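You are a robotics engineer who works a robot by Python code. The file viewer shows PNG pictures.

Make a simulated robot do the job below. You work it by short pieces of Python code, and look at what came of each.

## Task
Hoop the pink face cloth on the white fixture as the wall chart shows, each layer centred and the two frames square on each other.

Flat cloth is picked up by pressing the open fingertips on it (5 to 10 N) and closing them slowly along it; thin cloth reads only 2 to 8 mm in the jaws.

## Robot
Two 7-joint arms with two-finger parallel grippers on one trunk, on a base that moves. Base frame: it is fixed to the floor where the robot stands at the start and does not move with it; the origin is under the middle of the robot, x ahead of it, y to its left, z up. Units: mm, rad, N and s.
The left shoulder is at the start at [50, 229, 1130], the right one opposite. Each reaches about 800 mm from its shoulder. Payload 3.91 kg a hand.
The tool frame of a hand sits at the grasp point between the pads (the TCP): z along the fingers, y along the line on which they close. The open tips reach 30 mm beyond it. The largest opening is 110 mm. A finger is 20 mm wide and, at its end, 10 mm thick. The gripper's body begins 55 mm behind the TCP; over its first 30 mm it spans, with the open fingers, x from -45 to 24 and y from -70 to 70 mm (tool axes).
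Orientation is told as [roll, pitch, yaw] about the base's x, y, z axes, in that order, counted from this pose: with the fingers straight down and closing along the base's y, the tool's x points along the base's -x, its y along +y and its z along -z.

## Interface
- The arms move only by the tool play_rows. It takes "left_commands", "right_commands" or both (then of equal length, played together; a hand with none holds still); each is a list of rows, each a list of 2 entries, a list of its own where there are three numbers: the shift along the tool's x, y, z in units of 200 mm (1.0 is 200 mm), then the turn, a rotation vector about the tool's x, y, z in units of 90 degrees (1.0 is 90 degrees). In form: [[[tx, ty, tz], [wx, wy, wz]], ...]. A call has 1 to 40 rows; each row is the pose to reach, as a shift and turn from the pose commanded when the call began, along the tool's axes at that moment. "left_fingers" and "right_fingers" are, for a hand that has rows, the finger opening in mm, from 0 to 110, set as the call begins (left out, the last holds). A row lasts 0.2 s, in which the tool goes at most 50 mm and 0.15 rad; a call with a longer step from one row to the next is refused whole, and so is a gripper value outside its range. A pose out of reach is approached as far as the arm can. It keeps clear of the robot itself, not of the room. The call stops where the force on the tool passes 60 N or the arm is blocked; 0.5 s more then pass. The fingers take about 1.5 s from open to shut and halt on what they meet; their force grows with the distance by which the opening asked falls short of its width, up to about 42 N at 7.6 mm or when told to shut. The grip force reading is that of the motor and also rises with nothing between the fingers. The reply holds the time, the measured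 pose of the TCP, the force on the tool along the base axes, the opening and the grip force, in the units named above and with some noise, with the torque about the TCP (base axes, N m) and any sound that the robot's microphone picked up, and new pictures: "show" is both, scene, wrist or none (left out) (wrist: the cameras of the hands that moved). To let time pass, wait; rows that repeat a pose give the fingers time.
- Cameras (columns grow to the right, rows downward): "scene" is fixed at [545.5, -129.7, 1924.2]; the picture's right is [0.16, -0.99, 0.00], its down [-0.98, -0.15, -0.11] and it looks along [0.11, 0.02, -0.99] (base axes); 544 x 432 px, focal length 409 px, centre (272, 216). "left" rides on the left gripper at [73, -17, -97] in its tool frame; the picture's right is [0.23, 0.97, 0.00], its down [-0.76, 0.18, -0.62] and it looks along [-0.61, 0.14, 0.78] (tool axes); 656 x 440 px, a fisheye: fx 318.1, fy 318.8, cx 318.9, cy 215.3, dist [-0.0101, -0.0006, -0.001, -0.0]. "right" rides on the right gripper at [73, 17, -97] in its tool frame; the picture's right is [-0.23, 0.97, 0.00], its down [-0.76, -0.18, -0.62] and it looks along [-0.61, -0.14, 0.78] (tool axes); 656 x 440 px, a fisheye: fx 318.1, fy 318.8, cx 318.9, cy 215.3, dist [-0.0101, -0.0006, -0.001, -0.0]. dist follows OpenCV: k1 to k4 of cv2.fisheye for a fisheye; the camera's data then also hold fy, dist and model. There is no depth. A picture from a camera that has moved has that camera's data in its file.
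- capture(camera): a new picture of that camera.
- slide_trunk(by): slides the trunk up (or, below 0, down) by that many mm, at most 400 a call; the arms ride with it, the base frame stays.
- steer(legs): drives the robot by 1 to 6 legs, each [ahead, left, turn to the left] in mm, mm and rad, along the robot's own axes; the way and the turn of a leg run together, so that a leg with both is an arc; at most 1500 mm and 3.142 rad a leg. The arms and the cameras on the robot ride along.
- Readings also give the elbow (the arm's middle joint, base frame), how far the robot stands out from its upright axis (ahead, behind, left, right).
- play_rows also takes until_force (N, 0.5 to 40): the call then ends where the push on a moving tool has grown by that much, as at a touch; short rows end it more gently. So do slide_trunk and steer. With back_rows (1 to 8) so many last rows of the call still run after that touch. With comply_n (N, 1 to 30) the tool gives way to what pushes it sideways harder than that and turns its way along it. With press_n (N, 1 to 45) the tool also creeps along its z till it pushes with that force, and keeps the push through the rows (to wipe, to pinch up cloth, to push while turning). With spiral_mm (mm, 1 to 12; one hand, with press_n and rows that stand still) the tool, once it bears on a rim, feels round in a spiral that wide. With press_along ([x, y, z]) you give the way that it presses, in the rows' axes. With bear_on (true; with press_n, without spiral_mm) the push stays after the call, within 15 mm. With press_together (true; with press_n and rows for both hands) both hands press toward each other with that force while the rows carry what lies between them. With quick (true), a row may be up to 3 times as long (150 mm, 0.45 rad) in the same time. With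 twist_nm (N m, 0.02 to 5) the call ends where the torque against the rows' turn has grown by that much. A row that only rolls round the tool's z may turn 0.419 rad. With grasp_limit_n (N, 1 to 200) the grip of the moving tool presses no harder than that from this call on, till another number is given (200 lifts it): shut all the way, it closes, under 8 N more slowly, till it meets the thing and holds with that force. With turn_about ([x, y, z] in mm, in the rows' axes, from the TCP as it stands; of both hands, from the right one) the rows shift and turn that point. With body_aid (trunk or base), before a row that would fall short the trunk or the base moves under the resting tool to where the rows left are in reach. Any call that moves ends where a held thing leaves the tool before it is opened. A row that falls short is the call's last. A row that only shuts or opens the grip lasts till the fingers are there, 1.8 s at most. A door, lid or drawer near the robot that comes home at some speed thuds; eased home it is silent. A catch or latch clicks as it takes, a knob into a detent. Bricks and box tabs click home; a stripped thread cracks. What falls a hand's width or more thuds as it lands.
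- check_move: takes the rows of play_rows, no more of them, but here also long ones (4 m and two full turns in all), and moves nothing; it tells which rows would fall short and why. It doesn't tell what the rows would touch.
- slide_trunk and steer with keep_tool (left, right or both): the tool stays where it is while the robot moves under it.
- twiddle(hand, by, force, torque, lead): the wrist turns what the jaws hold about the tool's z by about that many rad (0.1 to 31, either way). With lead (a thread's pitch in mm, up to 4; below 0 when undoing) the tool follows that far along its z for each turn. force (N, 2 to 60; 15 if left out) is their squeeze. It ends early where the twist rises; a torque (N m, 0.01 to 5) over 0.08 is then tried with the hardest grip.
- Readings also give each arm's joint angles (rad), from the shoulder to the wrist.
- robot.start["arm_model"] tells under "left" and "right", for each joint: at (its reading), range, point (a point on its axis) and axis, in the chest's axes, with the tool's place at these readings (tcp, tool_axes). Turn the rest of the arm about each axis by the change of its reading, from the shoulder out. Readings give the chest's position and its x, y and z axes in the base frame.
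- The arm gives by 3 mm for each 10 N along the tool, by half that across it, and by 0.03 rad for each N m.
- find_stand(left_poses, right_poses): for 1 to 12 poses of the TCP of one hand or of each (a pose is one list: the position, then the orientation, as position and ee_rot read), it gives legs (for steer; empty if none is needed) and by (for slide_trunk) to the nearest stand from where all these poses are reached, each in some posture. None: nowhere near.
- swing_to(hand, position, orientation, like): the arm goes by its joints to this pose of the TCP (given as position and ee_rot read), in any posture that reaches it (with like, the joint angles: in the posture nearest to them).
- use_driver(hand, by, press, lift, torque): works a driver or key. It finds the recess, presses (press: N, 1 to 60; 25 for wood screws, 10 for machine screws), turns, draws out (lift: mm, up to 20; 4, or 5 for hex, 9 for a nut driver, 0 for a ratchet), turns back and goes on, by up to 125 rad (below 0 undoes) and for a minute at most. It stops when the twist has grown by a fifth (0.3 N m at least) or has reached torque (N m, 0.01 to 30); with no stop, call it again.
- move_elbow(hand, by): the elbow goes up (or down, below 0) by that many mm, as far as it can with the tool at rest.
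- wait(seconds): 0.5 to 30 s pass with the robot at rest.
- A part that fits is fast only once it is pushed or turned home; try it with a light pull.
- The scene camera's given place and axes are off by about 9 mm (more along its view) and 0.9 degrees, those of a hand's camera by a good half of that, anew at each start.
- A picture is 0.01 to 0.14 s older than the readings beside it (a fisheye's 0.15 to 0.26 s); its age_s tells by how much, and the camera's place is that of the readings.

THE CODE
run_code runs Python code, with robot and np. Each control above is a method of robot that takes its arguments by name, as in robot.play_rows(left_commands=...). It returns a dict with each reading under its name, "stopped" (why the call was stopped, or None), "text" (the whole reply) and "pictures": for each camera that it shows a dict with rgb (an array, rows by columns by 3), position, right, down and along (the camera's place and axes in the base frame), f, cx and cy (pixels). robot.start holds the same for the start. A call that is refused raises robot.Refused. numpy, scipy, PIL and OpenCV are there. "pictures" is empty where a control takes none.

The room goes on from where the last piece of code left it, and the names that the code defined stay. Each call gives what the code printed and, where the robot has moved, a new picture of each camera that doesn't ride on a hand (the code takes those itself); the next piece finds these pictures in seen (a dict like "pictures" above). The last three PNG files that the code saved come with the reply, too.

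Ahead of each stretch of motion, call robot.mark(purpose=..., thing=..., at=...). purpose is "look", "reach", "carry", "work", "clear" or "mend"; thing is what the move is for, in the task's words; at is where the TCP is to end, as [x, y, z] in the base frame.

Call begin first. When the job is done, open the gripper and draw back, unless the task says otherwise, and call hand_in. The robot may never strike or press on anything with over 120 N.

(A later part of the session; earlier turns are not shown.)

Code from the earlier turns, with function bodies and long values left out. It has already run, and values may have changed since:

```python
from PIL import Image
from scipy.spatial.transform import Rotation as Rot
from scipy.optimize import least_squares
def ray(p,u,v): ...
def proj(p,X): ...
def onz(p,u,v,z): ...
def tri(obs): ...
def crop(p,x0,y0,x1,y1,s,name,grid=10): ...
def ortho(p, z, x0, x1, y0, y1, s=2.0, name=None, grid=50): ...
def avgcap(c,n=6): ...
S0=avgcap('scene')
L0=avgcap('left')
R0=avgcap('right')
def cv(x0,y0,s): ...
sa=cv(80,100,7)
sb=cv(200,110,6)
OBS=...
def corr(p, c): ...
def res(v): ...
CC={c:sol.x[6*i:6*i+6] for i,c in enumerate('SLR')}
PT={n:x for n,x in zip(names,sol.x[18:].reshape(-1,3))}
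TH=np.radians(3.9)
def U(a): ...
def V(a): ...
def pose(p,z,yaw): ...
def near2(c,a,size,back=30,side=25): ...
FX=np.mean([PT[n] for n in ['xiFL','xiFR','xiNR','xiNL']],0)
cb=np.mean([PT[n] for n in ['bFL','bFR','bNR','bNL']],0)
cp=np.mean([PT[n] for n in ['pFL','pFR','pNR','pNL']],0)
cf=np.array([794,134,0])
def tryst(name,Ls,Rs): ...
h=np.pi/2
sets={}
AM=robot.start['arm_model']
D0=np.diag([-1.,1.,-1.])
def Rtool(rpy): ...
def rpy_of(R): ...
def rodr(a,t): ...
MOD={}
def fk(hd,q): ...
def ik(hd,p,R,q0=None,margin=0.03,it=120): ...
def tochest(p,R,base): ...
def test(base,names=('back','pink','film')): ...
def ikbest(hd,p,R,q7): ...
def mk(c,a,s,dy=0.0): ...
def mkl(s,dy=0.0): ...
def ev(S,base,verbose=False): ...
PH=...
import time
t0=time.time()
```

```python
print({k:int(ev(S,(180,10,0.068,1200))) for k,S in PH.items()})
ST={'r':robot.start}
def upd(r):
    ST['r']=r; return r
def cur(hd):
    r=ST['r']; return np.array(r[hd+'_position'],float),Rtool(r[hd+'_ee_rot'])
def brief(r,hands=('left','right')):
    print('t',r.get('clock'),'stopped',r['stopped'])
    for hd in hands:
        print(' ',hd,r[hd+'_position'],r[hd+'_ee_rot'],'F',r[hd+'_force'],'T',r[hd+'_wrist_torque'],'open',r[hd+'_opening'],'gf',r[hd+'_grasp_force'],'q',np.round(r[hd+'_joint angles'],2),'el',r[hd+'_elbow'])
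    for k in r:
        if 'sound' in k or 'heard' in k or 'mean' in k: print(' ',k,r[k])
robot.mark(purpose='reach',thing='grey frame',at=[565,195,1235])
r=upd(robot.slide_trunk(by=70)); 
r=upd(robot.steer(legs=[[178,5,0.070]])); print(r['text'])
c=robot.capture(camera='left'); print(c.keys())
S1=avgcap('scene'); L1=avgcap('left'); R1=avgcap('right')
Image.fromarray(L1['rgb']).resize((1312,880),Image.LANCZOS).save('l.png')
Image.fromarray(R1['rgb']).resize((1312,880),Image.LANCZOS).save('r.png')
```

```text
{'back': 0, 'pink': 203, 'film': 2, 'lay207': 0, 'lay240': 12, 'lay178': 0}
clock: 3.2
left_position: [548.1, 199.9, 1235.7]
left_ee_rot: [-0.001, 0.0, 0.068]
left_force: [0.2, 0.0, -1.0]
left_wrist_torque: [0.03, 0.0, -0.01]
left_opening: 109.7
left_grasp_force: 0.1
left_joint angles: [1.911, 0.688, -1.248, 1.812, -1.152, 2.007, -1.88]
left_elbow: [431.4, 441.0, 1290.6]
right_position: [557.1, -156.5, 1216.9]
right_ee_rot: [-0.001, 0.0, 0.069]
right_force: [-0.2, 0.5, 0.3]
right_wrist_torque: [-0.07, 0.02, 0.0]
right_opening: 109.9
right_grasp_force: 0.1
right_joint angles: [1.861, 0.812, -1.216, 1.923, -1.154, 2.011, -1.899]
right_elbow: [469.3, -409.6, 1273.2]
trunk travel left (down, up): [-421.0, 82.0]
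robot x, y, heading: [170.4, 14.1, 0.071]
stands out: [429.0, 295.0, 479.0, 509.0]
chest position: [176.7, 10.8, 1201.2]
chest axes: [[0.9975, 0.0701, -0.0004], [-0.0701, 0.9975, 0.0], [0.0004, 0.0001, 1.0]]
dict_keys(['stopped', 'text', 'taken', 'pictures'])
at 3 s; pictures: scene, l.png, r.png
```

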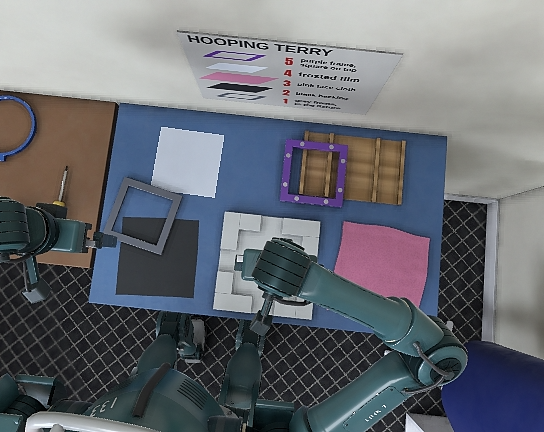

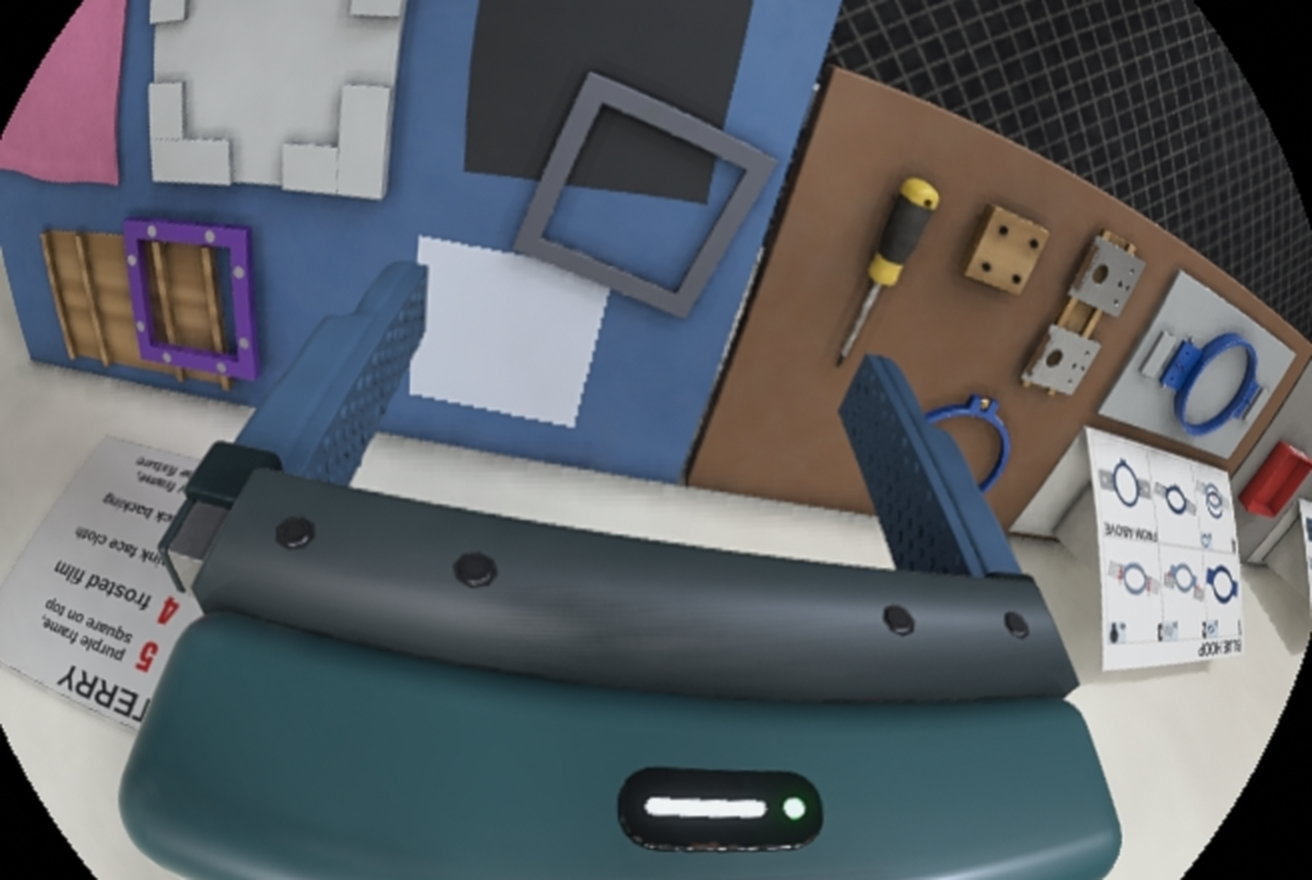

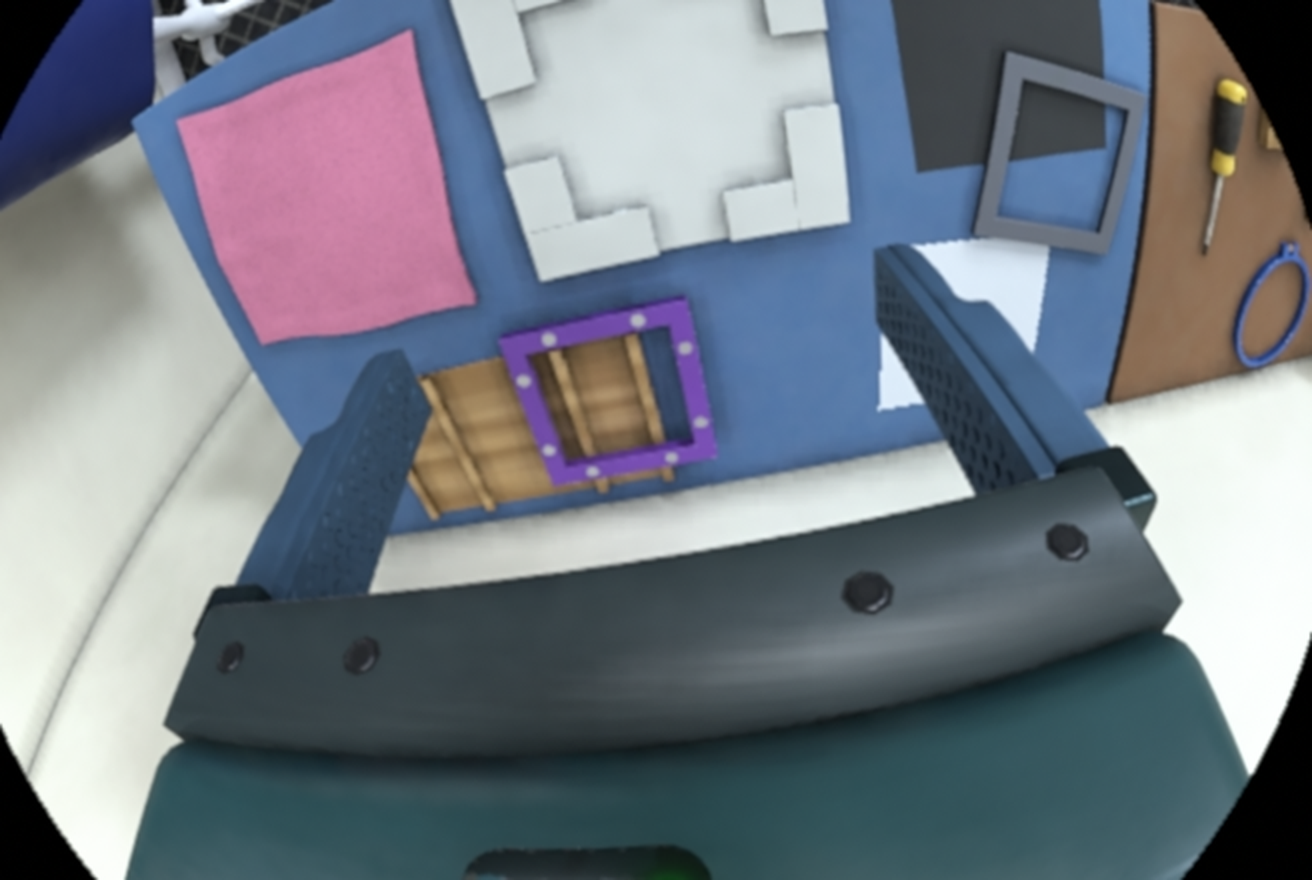

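```python
from scipy.interpolate import PchipInterpolator
def RZ(a): return rodr(np.array([0,0,1.]),a)
def Rof(yaw,tilt=(0,0,0)): return Rot.from_rotvec(tilt).as_matrix()@RZ(yaw)@D0
def split(R,yaw_near):
    z=R[:,2]; ax=np.cross([0,0,-1.],z); s=np.linalg.norm(ax)
    tilt=ax/s*np.arctan2(s,-z[2]) if s>1e-9 else np.zeros(3)
    M=Rot.from_rotvec(-tilt).as_matrix()@R@D0; y=np.arctan2(M[1,0],M[0,0])
    return y+2*np.pi*np.round((yaw_near-y)/(2*np.pi)),tilt
YAW={'left':0.07,'right':0.07}
def state(hd):
    p,R=cur(hd); y,t=split(R,YAW[hd]); YAW[hd]=y; return np.r_[p,y,t[:2]]
def W(p,z=None,yaw=0,tilt=(0,0)): return np.r_[p[0],p[1],p[2] if z is None else z,yaw,tilt[0],tilt[1]]
def plan(paths,step=35,astep=0.14,ease=True,start=None,nmin=2):
    # paths: hand -> list of waypoints (same count); a smooth curve through them
    hs=list(paths); K={hd:np.array([(state(hd) if start is None else start[hd])]+list(paths[hd])) for hd in hs}
    seg=np.max([np.maximum(np.linalg.norm(np.diff(K[hd][:,:3],axis=0),axis=1)/step,np.linalg.norm(np.diff(K[hd][:,3:],axis=0),axis=1)/astep) for hd in hs],0)
    T=np.r_[0,np.cumsum(np.maximum(seg,1e-3))]; F={hd:PchipInterpolator(T,K[hd]) for hd in hs}
    tt=np.linspace(0,T[-1],600)
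    ds=np.max([np.maximum(np.linalg.norm(np.diff(F[hd](tt)[:,:3],axis=0),axis=1)/step,np.linalg.norm(np.diff(F[hd](tt)[:,3:],axis=0),axis=1)/astep) for hd in hs],0)
    s=np.r_[0,np.cumsum(ds+1e-9)]; n=max(nmin,int(np.ceil(s[-1]))+(1 if ease else 0))
    w=np.ones(n)
    if ease and n>2: w[0]=w[-1]=0.5
    ti=np.interp(np.cumsum(w)/w.sum()*s[-1],s,tt)
    return {hd:F[hd](ti) for hd in hs},{hd:K[hd][0] for hd in hs}
def torows(S,s0):
    R0=Rof(s0[3],(s0[4],s0[5],0)); rows=[]
    for s in S:
        R=Rof(s[3],(s[4],s[5],0)); rv=Rot.from_matrix(R0.T@R).as_rotvec()
        rows.append([[float(v) for v in R0.T@(s[:3]-s0[:3])/200],[float(v) for v in rv/(np.pi/2)]])
    return rows
LAST={}
def go(paths,fingers=None,check=False,hold=0,step=35,astep=0.14,ease=True,start=None,nmin=2,**kw):
    S,s0=plan(paths,step,astep,ease,start,nmin); a={}
    for hd in S:
        rows=torows(S[hd],s0[hd]); a[hd+'_commands']=rows+[rows[-1]]*hold
    if check:
        r=robot.check_move(**a); print(len(rows),'rows:',r['text']); return r
    for hd,f in (fingers or {}).items(): a[hd+'_fingers']=f
    r=upd(robot.play_rows(**a,**kw))
    for hd in S:
        p=np.array(r[hd+'_position']); 
        YAW[hd]=S[hd][-1][3] if not r['stopped'] else S[hd][np.argmin(np.linalg.norm(S[hd][:,:3]-p,axis=1))][3]
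        LAST[hd]=S[hd][-1]; state(hd)
    brief(r,list(S)); return r
G=np.mean([PT[n] for n in PT if n[0]=='g'],0)
ga=np.mean([np.arctan2(*(PT[a]-PT[b])[1::-1]) for a,b in [('gFL','gNL'),('gFR','gNR'),('giFL','giNL'),('giFR','giNR')]]); print(G,np.degrees(ga))
gl=G+V(ga)*74
path={'left':[W(gl+[-25,-20,0],1020,2.2),W(gl,905,np.pi+ga)],'right':[W((530,-330,1110),None,-2.2),W((510,-400,1050),None,-np.pi+TH)]}
go(path,check=True)
```

```text
[626.483 223.104 825.684] -8.609184954403837
24 rows: right hand would fall short: row 24 (row 24: joint 7 at its end (1 is at the shoulder); short by 4.0 mm and 2.845 rad; another posture of the arm reaches the last pose; with body_aid the robot looks for a place from which the rows are in reach)
at 3 s; pictures: scene
```

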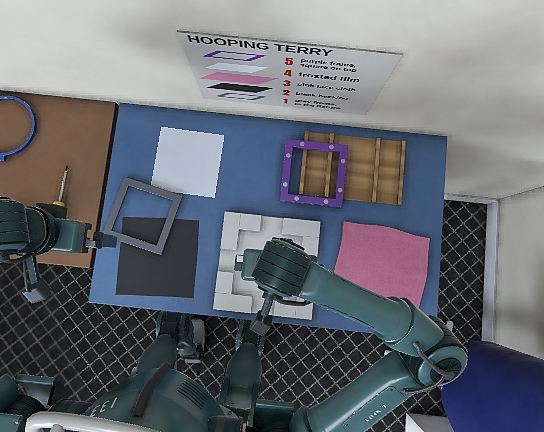

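```python
def torows(S,s0):
    R0=Rof(s0[3],(s0[4],s0[5],0)); rows=[]; prev=np.zeros(3)
    for s in S:
        R=Rof(s[3],(s[4],s[5],0)); rv=Rot.from_matrix(R0.T@R).as_rotvec(); a=np.linalg.norm(rv)
        if a>1e-6:
            alt=rv*(a-2*np.pi)/a
            if np.linalg.norm(alt-prev)<np.linalg.norm(rv-prev): rv=alt
        prev=rv
        rows.append([[float(v) for v in R0.T@(s[:3]-s0[:3])/200],[float(v) for v in rv/(np.pi/2)]])
    return rows
path={'left':[W(gl+[-25,-20,0],1020,2.2),W(gl,905,np.pi+ga)],'right':[W((530,-330,1110),None,-2.2),W((510,-400,1050),None,-3.0)]}
r=go(path,check=True)
if 'short' not in r['text']:
    robot.mark(purpose='reach',thing='grey frame',at=[float(gl[0]),float(gl[1]),905])
    go(path,fingers={'left':50,'right':50})
    S2=avgcap('scene'); L2=avgcap('left'); R2=avgcap('right')
    Image.fromarray(L2['rgb']).resize((1312,880),Image.LANCZOS).save('l.png')
    Image.fromarray(R2['rgb']).resize((1312,880),Image.LANCZOS).save('r.png')
```

```text
23 rows: every row is in reach
t 8.3 stopped None
  left [635.1, 293.9, 906.7] [-0.005, 0.0, 2.99] F [0.6, 0.5, 0.5] T [0.0, 0.02, -0.02] open 50.2 gf 0.1 q [ 1.59  0.83 -1.92  1.66 -1.59  1.24  0.61] el [417.8, 471.9, 1198.0]
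  right [509.4, -401.3, 1047.8] [-0.003, -0.003, -2.999] F [0.0, -0.2, 0.4] T [0.02, 0.0, -0.03] open 49.7 gf 0.1 q [ 1.86  1.71 -1.69  2.13 -1.51  1.73  0.35] el [239.6, -524.3, 1190.1]
at 8 s; pictures: scene, l.png, r.png
```

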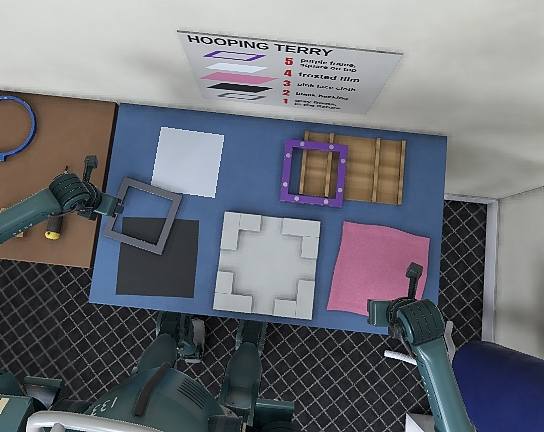

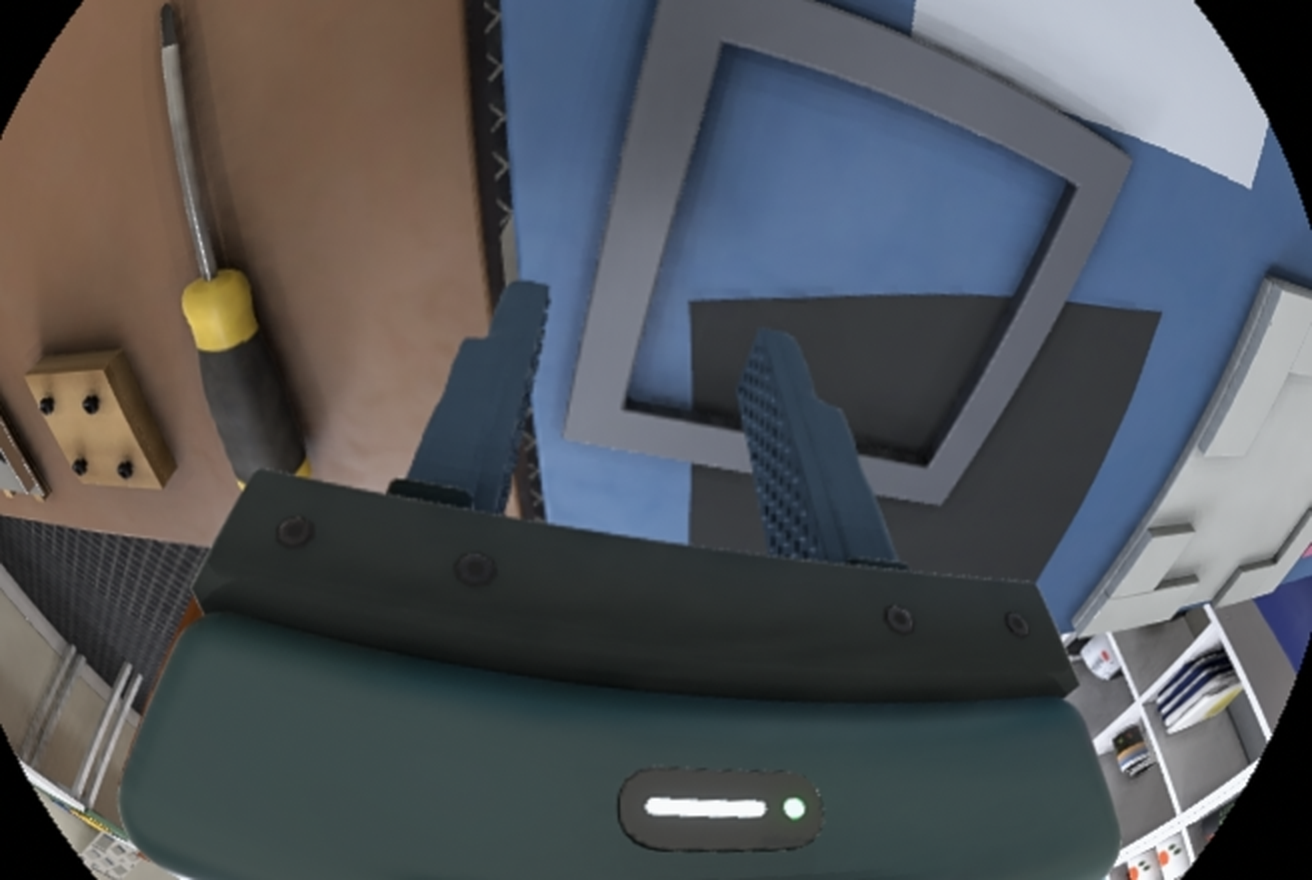

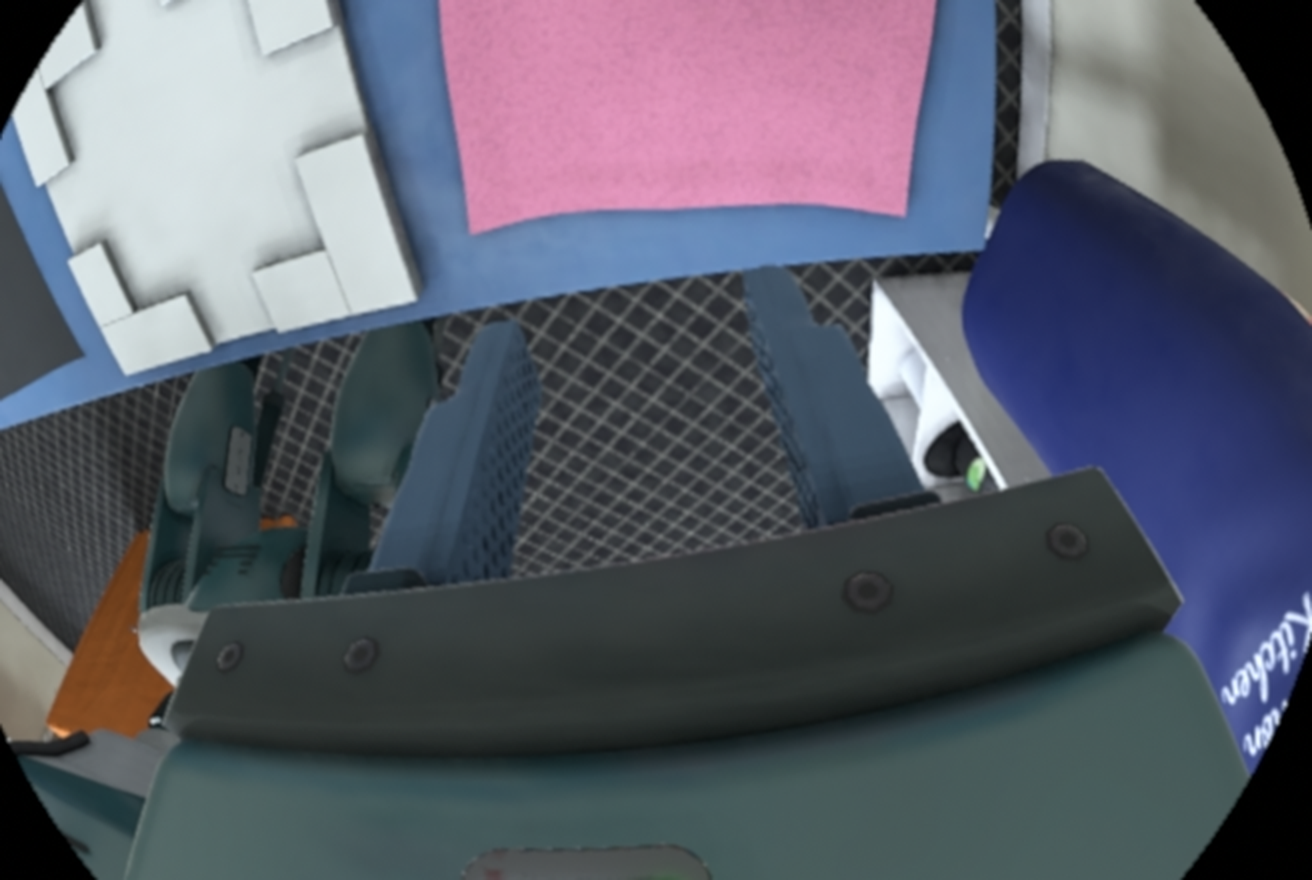

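```python
def avgcap(c,n=8):
    ps=[robot.capture(camera=c)['pictures'][c] for i in range(n)]
    p=dict(ps[-1]); p['rgb']=np.clip(np.mean([q['rgb'].astype(float) for q in ps],0)+.5,0,255).astype(np.uint8)
    for k in ('position','right','down','along'): p[k]=np.mean([q[k] for q in ps],0)
    p['sd']=np.std([q['position'] for q in ps],0); return p
L2=avgcap('left'); R2=avgcap('right'); print(L2['position'],L2['sd'],L2['along'])
crop(L2,270,0,656,330,4,'a.png',20); crop(R2,0,0,250,200,6,'b.png'); crop(L1,0,0,400,220,4,'c.png',20)
```

```text
[ 711.1  298.5 1002.5] [0. 0. 0.] [-0.622 -0.046 -0.781]
at 8 s; pictures: a.png, b.png, c.png
```

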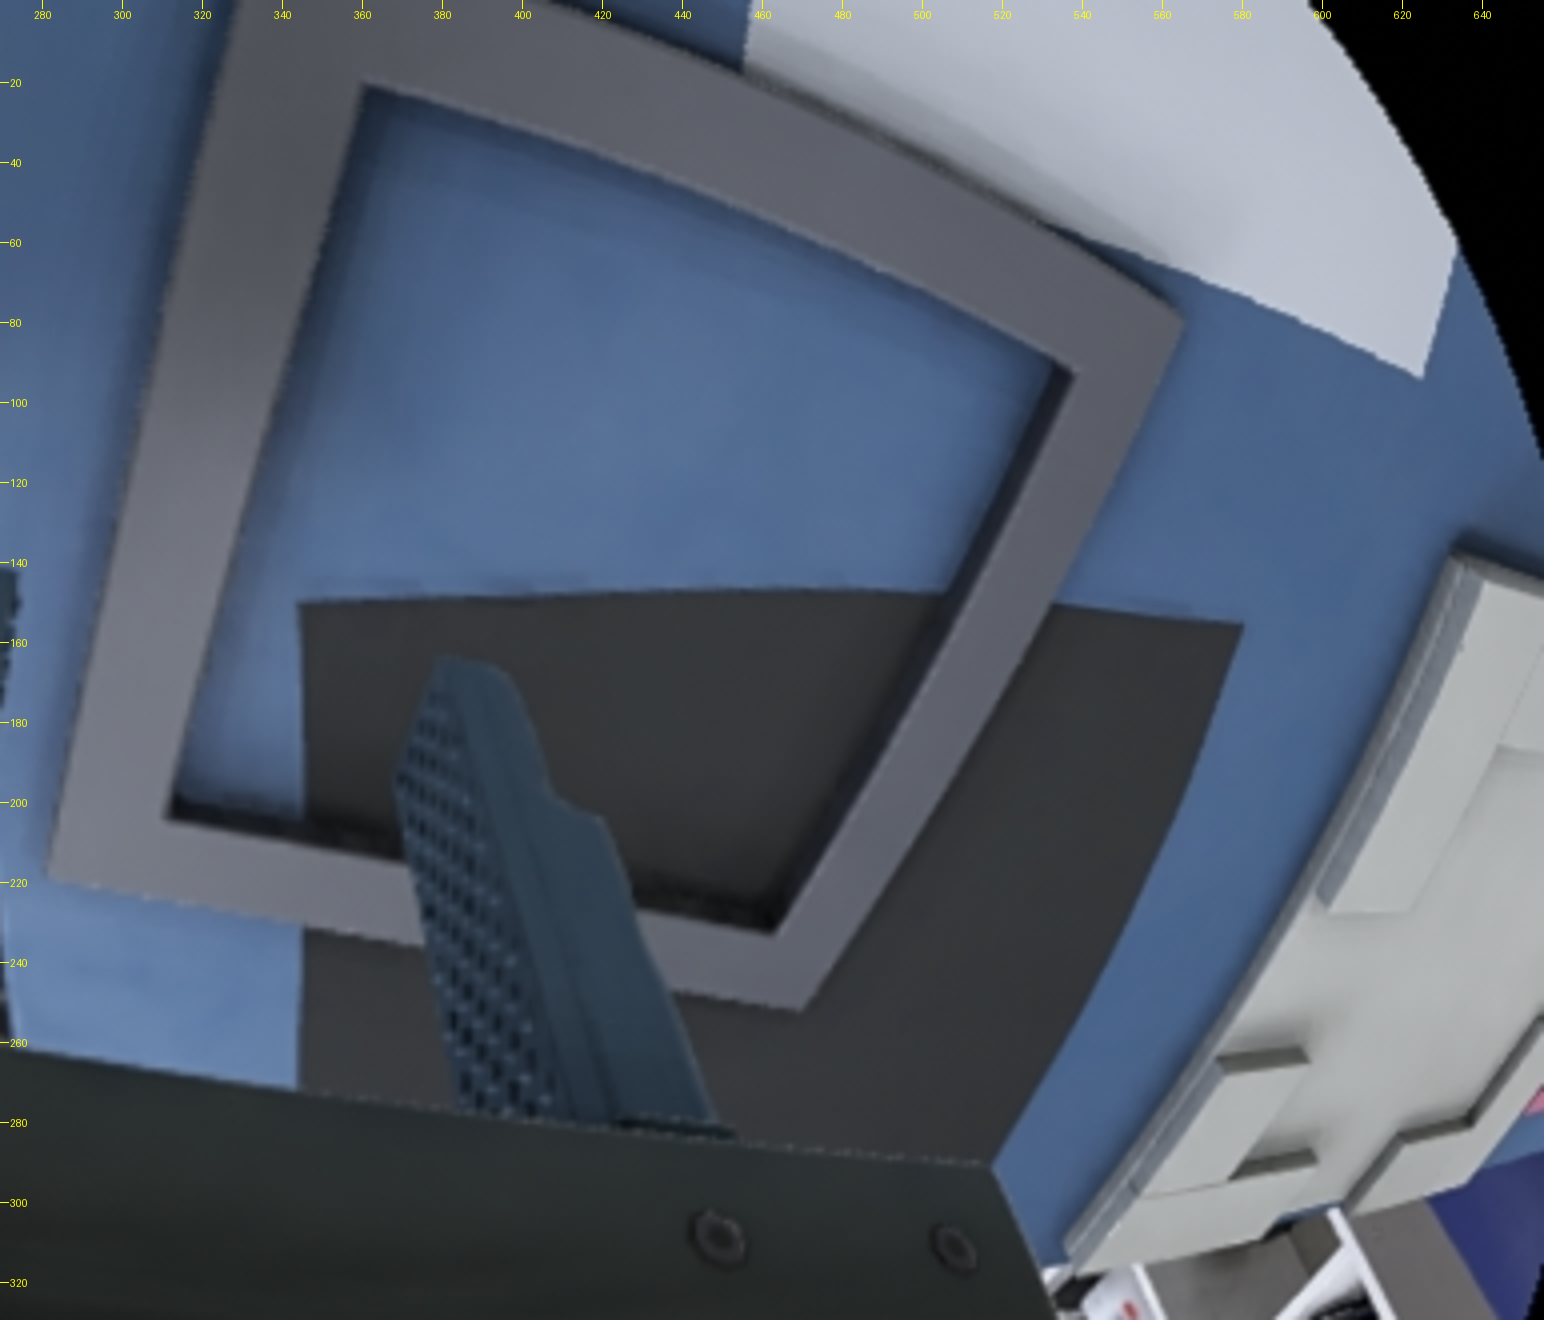

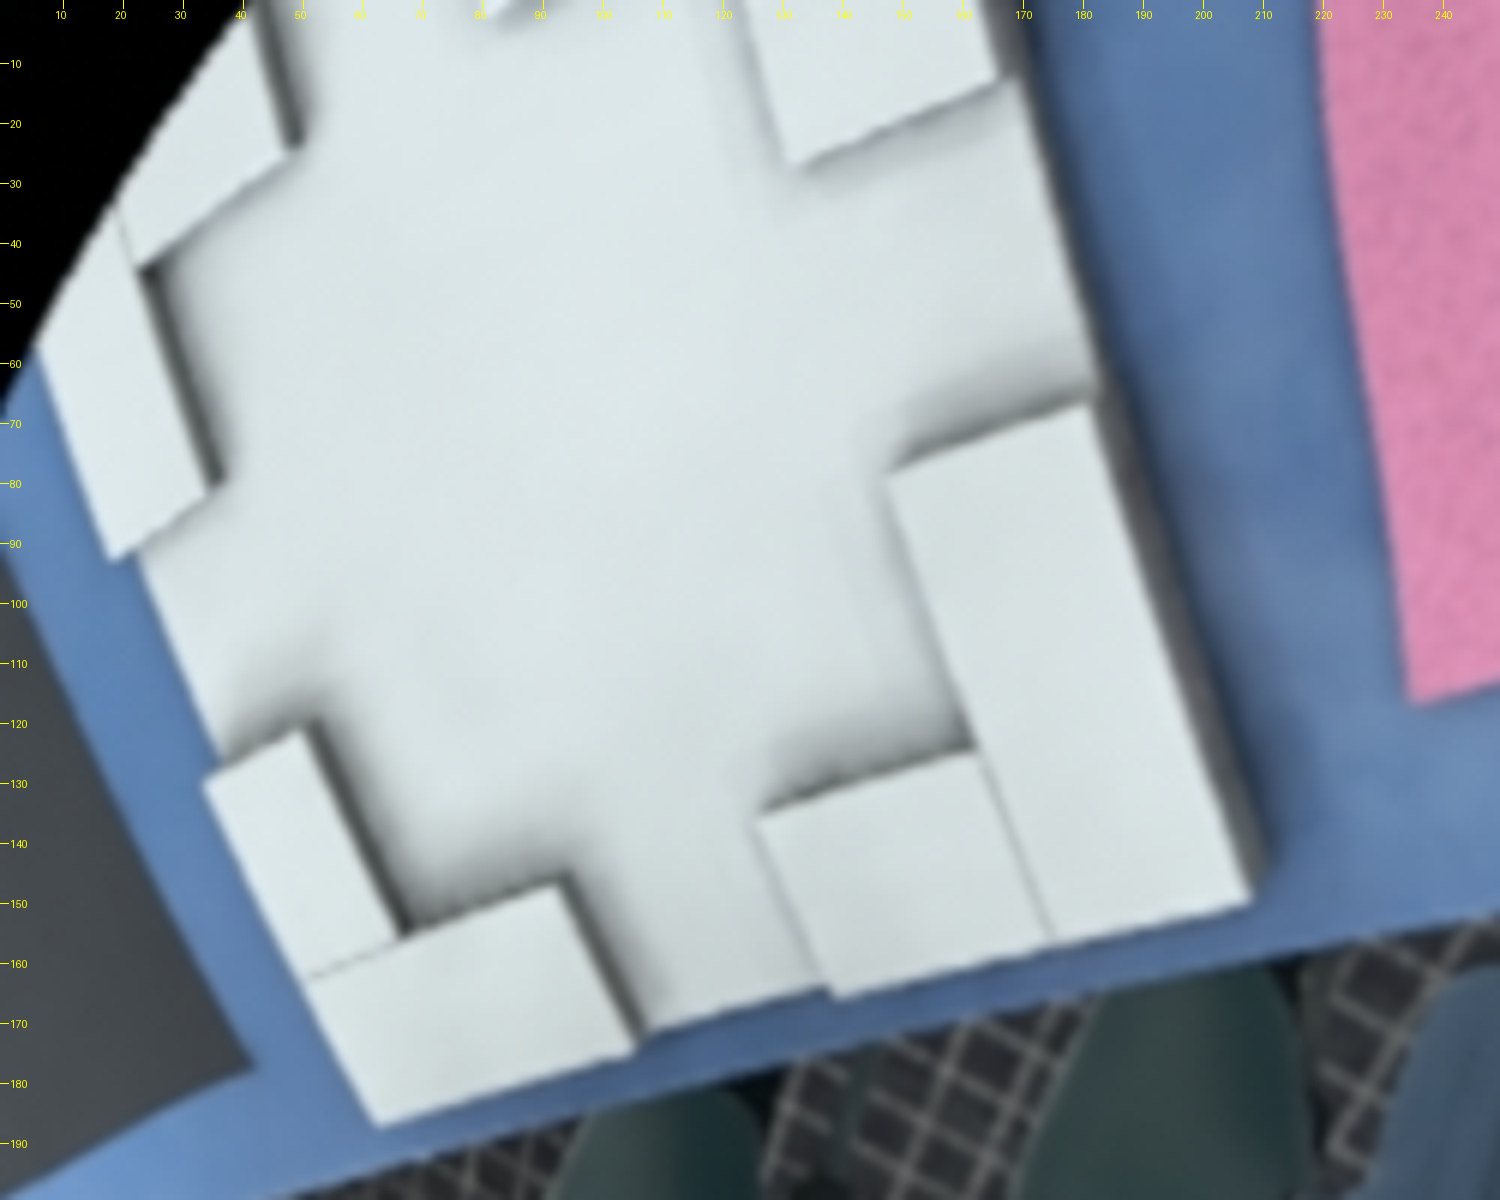

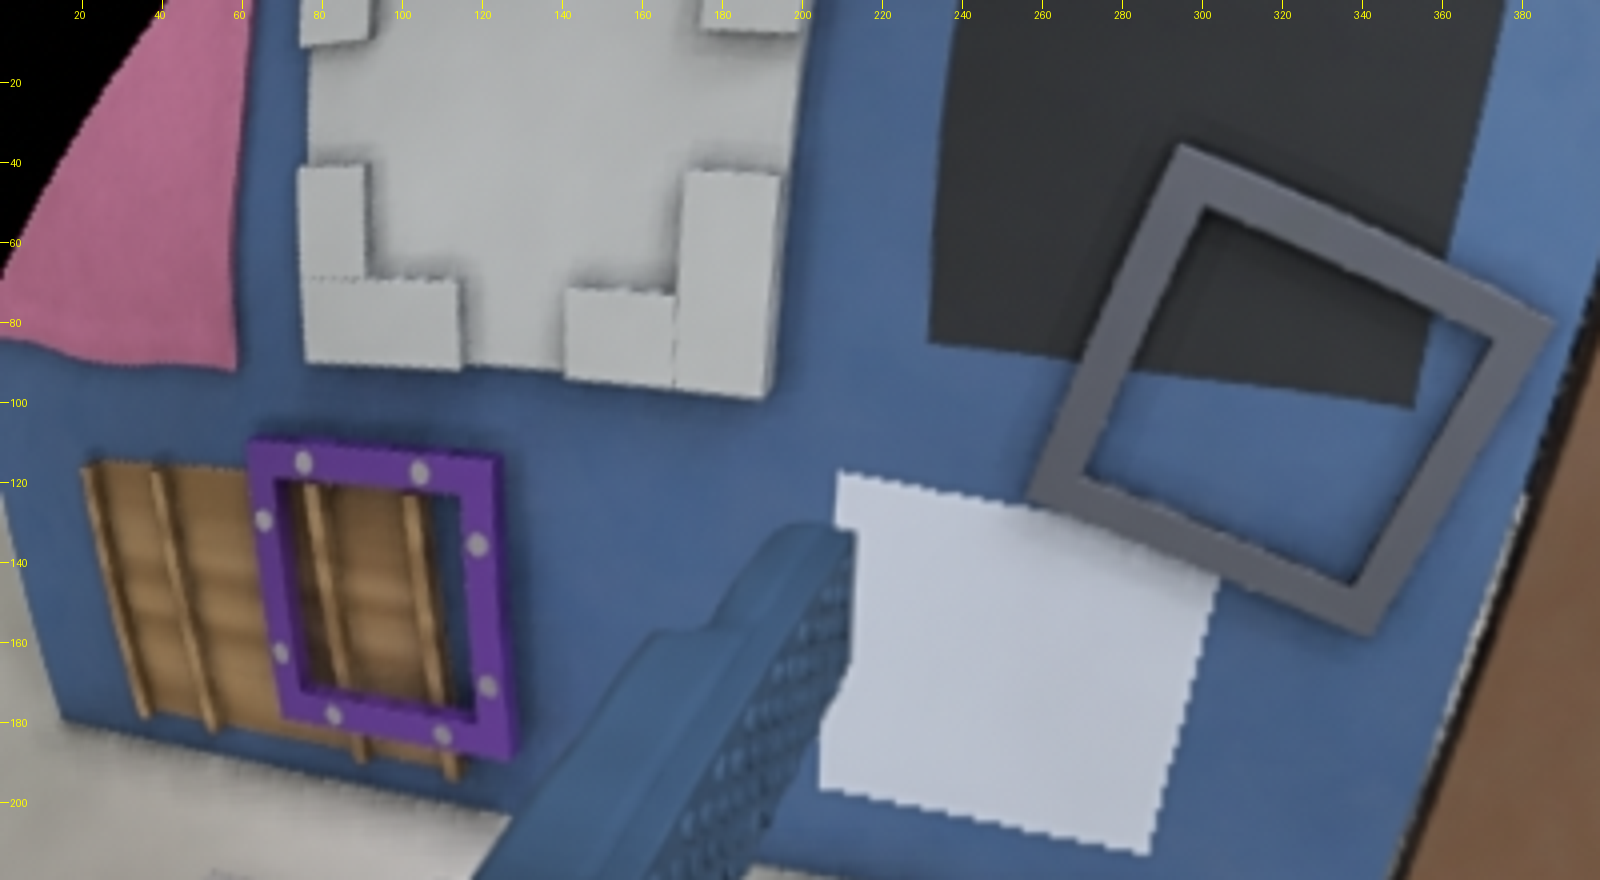

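```python
crop(R1,200,0,600,260,4,'a.png',20)
```

```text
at 8 s; pictures: a.png
```

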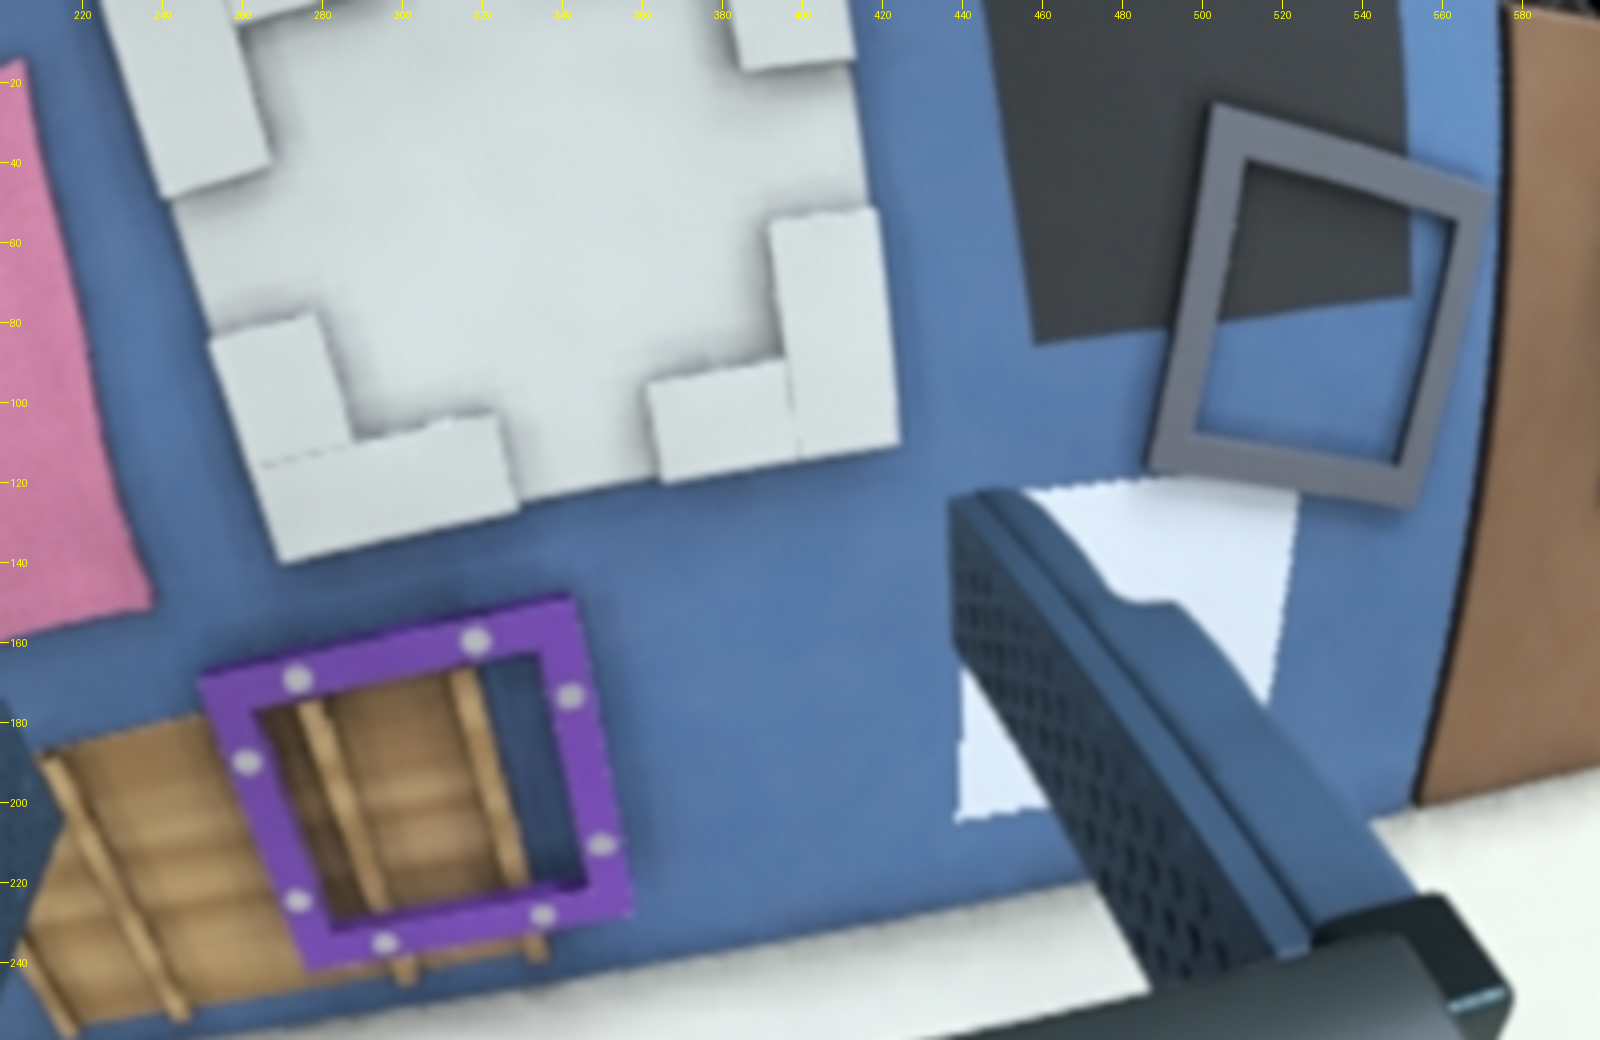

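```python
PICS={'S':S0,'L':L0,'R':R0,'L1':L1,'R1':R1,'L2':L2,'R2':R2}
def add(pic,f,d):
    for n,xy in d.items(): OBS.setdefault(n,{})[pic]=f(*xy)
add('L2',cv(270,0,4),{'giFL':(363,83),'giFR':(1076,373),'giNR':(775,936),'giNL':(163,819),'gFR':(1185,320),'gNR':(803,1011),'gNL':(48,877),'bFL':(297,603),'bFR':(1245,624),'fNR':(1423,379),'xFL':(1482,570),'xNL':(1078,1273),'xiNL':(1240,1178),'xiNR':(1474,1126)})
add('R2',cv(0,0,6),{'xiFL':(135,270),'xiNL':(400,940),'xiNR':(977,750),'xNL':(378,1130),'xNR':(1253,902),'bNR':(258,1069),'pNL':(1410,707)})
add('L1',cv(0,0,4),{'xFR':(305,362),'xFL':(765,399),'xiFR':(364,277),'xiFL':(676,295),'bFR':(928,342),'bFL':(1415,410),'gNR':(1181,143),'gNL':(1555,320),'gFL':(1370,638),'gFR':(1026,497),'giNR':(1205,206),'giNL':(1494,340),'giFL':(1354,585),'giFR':(1083,474),'fNR':(837,469),'fFR':(819,788),'fFL':(1149,855),'pFL':(237,371),'mNR':(304,462),'mNL':(419,472),'mRN':(264,520),'mLN':(478,545),'mRF':(281,653),'mLF':(488,686),'mFR':(334,714),'mFL':(443,734),'tFR':(62,720)})
add('R1',cv(200,0,4),{'xFR':(280,564),'xFL':(901,443),'xiFR':(355,441),'xiFL':(786,358),'bFR':(1034,346),'bFL':(1412,296),'gNR':(1213,102),'gNL':(1493,190),'gFL':(1414,509),'gFR':(1147,469),'giNR':(1246,157),'giNL':(1457,221),'giFL':(1399,467),'giFR':(1194,432),'fFR':(956,823),'pFL':(154,608),'pNL':(24,57),'mNR':(298,679),'mNL':(476,641),'mRN':(247,762),'mLN':(570,696),'mRF':(298,901),'mLF':(602,845),'mFR':(385,943),'mFL':(543,915)})
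add('S',sb,{'mLN':(511,445),'mLF':(529,272),'mFL':(613,204),'mFR':(789,221),'mRF':(858,306)})
add('S',sa,{'fFL':(568,187),'fFR':(1010,245)})
from scipy.sparse import lil_matrix
def bundle():
    global CC,PT,PC
    names=[n for n in OBS if len(OBS[n])>1]; pics=list(PICS)
    X0=np.array([PT[n] if n in PT else tri([(corr(PICS[c],CC[c[0]]),*uv) for c,uv in OBS[n].items()])[0] for n in names])
    grp=[([n for n in names if n[0] in 'bft'],0.6),([n for n in names if n[0]=='x'],0.3),([n for n in names if n[0]=='g'],0.5),([n for n in names if n[0]=='m'],0.4),([n for n in names if n[0]=='p'],1.5)]
    npz=18+6*len(pics)
    byp={c:([i for i,n in enumerate(names) if c in OBS[n]],np.array([OBS[n][c] for n in names if c in OBS[n]])) for c in pics}
    def cams(v): return {c:corr(PICS[c],v[6*'SLR'.index(c[0]):][:6]+v[18+6*i:24+6*i]) for i,c in enumerate(pics)}
    def res(v):
        cs=cams(v); X=v[npz:].reshape(-1,3); r=[]
        for c in pics: r.append(((proj(cs[c],X[byp[c][0]])-byp[c][1])/0.35).ravel())
        for ns,sg in grp:
            z=X[[names.index(n) for n in ns],2]; r.append((z-z.mean())/sg)
        r+=[v[0:3]/7,v[3:6]/0.01,v[6:9]/4,v[9:12]/0.006,v[12:15]/4,v[15:18]/0.006]
        for i,c in enumerate(pics):
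            k=0.01 if c[0]=='S' else 1
            r+=[v[18+6*i:21+6*i]/(0.6*k),v[21+6*i:24+6*i]/(0.0015*k)]
        if 'ZT' in globals(): r.append([(np.mean(X[[names.index(n) for n in names if n[0]=='t'],2])-ZT)/0.4])
        return np.concatenate(r)
    v0=np.r_[np.concatenate([CC[c] for c in 'SLR']),np.zeros(6*len(pics)),X0.ravel()]
    sol=least_squares(res,v0,loss='soft_l1',x_scale='jac',max_nfev=60)
    CC={c:sol.x[6*i:6*i+6] for i,c in enumerate('SLR')}; PC=cams(sol.x)
    PT.update({n:x for n,x in zip(names,sol.x[npz:].reshape(-1,3))})
    print('cost',sol.cost,len(sol.fun)); print(sol.x[:18].reshape(3,6)*[1,1,1,1000,1000,1000])
    for i,c in enumerate(pics): print(c,(sol.x[18+6*i:24+6*i]*[1,1,1,1000,1000,1000]).round(1),'rms',np.sqrt(np.mean((proj(PC[c],np.array([PT[names[j]] for j in byp[c][0]]))-byp[c][1])**2)).round(2))
    print({n:PT[n].round(1).tolist() for n in names})
def sq(pre):
    c=np.array([PT[pre+k] for k in ('FL','FR','NR','NL')]); m=c.mean(0); ref=np.array([1+1j,1-1j,-1-1j,-1+1j]); zc=(c[:,0]-m[0])+1j*(c[:,1]-m[1]); k=(zc*ref.conj()).sum()/8
    return m.round(2),np.degrees(np.angle(k)).round(2),(2*abs(k)).round(1)
bundle()
for p_ in ('g','gi','x','xi','b','p'): print(p_,sq(p_))
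```

```text
cost 95.18212699461716 432
[[ 15.931  -3.78    2.238  11.997   0.839 -13.683]
 [ -1.573   0.548  -5.461  -1.045  -5.914   7.523]
 [ -1.358   0.559   6.239  -3.357  11.811   5.595]]
S [ 0. -0.  0.  0.  0. -0.] rms 0.26
L [ 0.  -0.1  0.3 -0.2 -0.1 -0. ] rms 0.27
R [ 0.1 -0.1  0.  -0.6  0.3  0. ] rms 0.22
L1 [-0.   0.1 -0.6  0.3 -0.9  0.4] rms 0.41
R1 [-0.1  0.1  0.1  0.7  0.9 -0.3] rms 0.24
L2 [-0.   0.   0.1 -0.1  0.7 -0.1] rms 0.6
R2 [-0.   0.  -0.1 -0.3 -0.8  0.5] rms 0.15
{'bNL': [411.7, 252.3, 815.9], 'bNR': [437.5, 45.3, 816.1], 'bFR': [643.5, 70.7, 816.2], 'bFL': [618.4, 277.7, 816.3], 'gFL': [727.1, 293.2, 823.3], 'gFR': [701.1, 127.1, 823.5], 'gNR': [534.6, 152.6, 823.0], 'gNL': [561.0, 318.7, 822.9], 'giFL': [704.7, 277.7, 822.9], 'giFR': [684.5, 149.4, 823.5], 'giNR': [557.4, 169.2, 823.9], 'giNL': [577.1, 297.4, 823.5], 'fNR': [711.7, 39.5, 816.0], 'tNL': [379.8, 318.3, 816.0], 'tNR': [440.5, -602.7, 815.9], 'tFR': [994.0, -566.5, 815.6], 'xFL': [678.8, 5.4, 830.6], 'xFR': [695.5, -254.4, 831.0], 'xNR': [437.6, -271.5, 831.0], 'xNL': [420.2, -12.5, 830.9], 'xiFL': [638.0, -41.7, 831.0], 'xiFR': [648.4, -213.3, 831.1], 'xiNR': [477.7, -224.3, 831.1], 'xiNL': [466.8, -52.8, 830.9], 'pFL': [709.0, -315.0, 822.9], 'pFR': [701.5, -553.5, 821.4], 'pNR': [461.7, -545.2, 821.8], 'pNL': [467.7, -306.7, 820.6], 'uNR': [744.5, -303.7, 830.3], 'uNL': [733.9, -137.4, 827.6], 'mNL': [744.6, -180.3, 833.3], 'mNR': [750.0, -259.3, 833.2], 'mRN': [788.2, -292.4, 833.6], 'fFR': [892.1, 47.0, 815.7], 'fFL': [885.3, 226.2, 815.9], 'mLN': [778.6, -143.5, 833.5], 'mRF': [871.3, -289.1, 833.8], 'mLF': [861.0, -138.6, 833.8], 'mFR': [905.2, -252.3, 833.8], 'mFL': [899.8, -171.6, 833.8]}
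g (array([630.92, 222.91, 823.18]), np.float64(-8.85), np.float64(168.2))
gi (array([630.92, 223.44, 823.44]), np.float64(-8.84), np.float64(129.3))
x (array([ 558.04, -133.22,  830.9 ]), np.float64(3.82), np.float64(259.4))
xi (array([ 557.72, -133.02,  831.05]), np.float64(3.63), np.float64(171.6))
b (array([527.78, 161.5 , 816.15]), np.float64(7.01), np.float64(208.2))
p (array([ 584.98, -430.11,  821.67]), np.float64(-1.8), np.float64(239.6))
at 8 s; pictures: none, as the robot has not moved
```

```python
def toolcam(p,pos,rpy):
    R=Rtool(rpy); q=dict(p); q['position']=R.T@(np.array(p['position'])-pos)
    for k in ('right','down','along'): q[k]=R.T@np.array(p[k])
    return q
r=ST['r']
for p,hd,rr in [(L0,'left',robot.start),(L2,'left',r),(R0,'right',robot.start),(R2,'right',r)]:
    t=toolcam(p,np.array(rr[hd+'_position']),rr[hd+'_ee_rot']); print(hd,t['position'],t['right'],t['down'],t['along'])
TC={}
for c,p,sg in (('L',L0,-1),('R',R0,1)):
    t=dict(p); a=np.array([-73,-17.*sg,97])/np.linalg.norm([73,17,97]); rt=np.cross([0,0,1.],a); rt/=np.linalg.norm(rt); rt*=np.sign(rt[1])
    t['position']=np.array([73,17.*sg,-97]); t['along']=a; t['right']=rt; t['down']=np.cross(a,rt); TC[c]=t; print(c,a,rt,t['down'])
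from PIL import ImageDraw
def overlay(p,cam,pts,box,s,name,lines=()):
    x0,y0,x1,y1=box
    im=Image.fromarray(p['rgb']).crop(box).resize(((x1-x0)*s,(y1-y0)*s),Image.BICUBIC); d=ImageDraw.Draw(im)
    f=lambda X:tuple((proj(cam,np.array(X,float))-[x0,y0]+.5)*s)
    for X in pts:
        u,v=f(X); d.ellipse([u-3,v-3,u+3,v+3],outline=(255,0,0))
    for A,B,col in lines:
        d.line([f(np.array(A)+(np.array(B)-np.array(A))*t) for t in np.linspace(0,1,20)],fill=col)
    if name: im.save(name)
    return im
ims=[]
for p,c,o in [(L0,'L',109.7),(L2,'L',50.2),(R0,'R',109.9),(R2,'R',49.7)]:
    pts=[(x,y*o/2,30) for x in (-10,10) for y in (-1,1)]
    ims.append(overlay(p,corr(TC[c],CC[c]),pts,(180,110,460,230),5,None))
    print(c,o,[(X,proj(corr(TC[c],CC[c]),np.array(X,float)).round(1)) for X in pts])
Image.fromarray(np.vstack([np.array(i) for i in ims[:2]])).save('a.png'); Image.fromarray(np.vstack([np.array(i) for i in ims[2:]])).save('b.png')
```

```text
left [ 74.923 -17.83  -97.586] [0.227 0.974 0.003] [-0.762  0.179 -0.623] [-0.607  0.139  0.782]
left [ 74.434 -16.503 -95.719] [ 0.228  0.974 -0.   ] [-0.76   0.178 -0.625] [-0.608  0.143  0.781]
right [ 72.595  17.2   -95.027] [-0.227  0.974  0.   ] [-0.76  -0.177 -0.625] [-0.608 -0.142  0.781]
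right [ 73.294  15.628 -96.968] [-0.227  0.974  0.001] [-0.764 -0.178 -0.62 ] [-0.604 -0.142  0.784]
L [-0.596  0.139  0.791] [ 0.227  0.974 -0.   ] [-0.771  0.179 -0.611]
R [-0.596 -0.139  0.791] [-0.227  0.974 -0.   ] [-0.771 -0.179 -0.611]
L 109.7 [((-10, -54.85, 30), array([211.2, 173.3])), ((-10, 54.85, 30), array([418.8, 211.7])), ((10, -54.85, 30), array([213. , 136.9])), ((10, 54.85, 30), array([433.6, 180.9]))]
L 50.2 [((-10, -25.1, 30), array([269.3, 183.3])), ((-10, 25.1, 30), array([367.2, 201.5])), ((10, -25.1, 30), array([275.2, 147.2])), ((10, 25.1, 30), array([379.5, 168.2]))]
R 109.9 [((-10, -54.95, 30), array([215.4, 212.2])), ((-10, 54.95, 30), array([438.4, 168.1])), ((10, -54.95, 30), array([199. , 179.1])), ((10, 54.95, 30), array([437. , 128.8]))]
R 49.7 [((-10, -24.85, 30), array([271.6, 200.2])), ((-10, 24.85, 30), array([376. , 179.5])), ((10, -24.85, 30), array([258. , 164.2])), ((10, 24.85, 30), array([369.9, 140.4]))]
at 8 s; pictures: a.png, b.png
```

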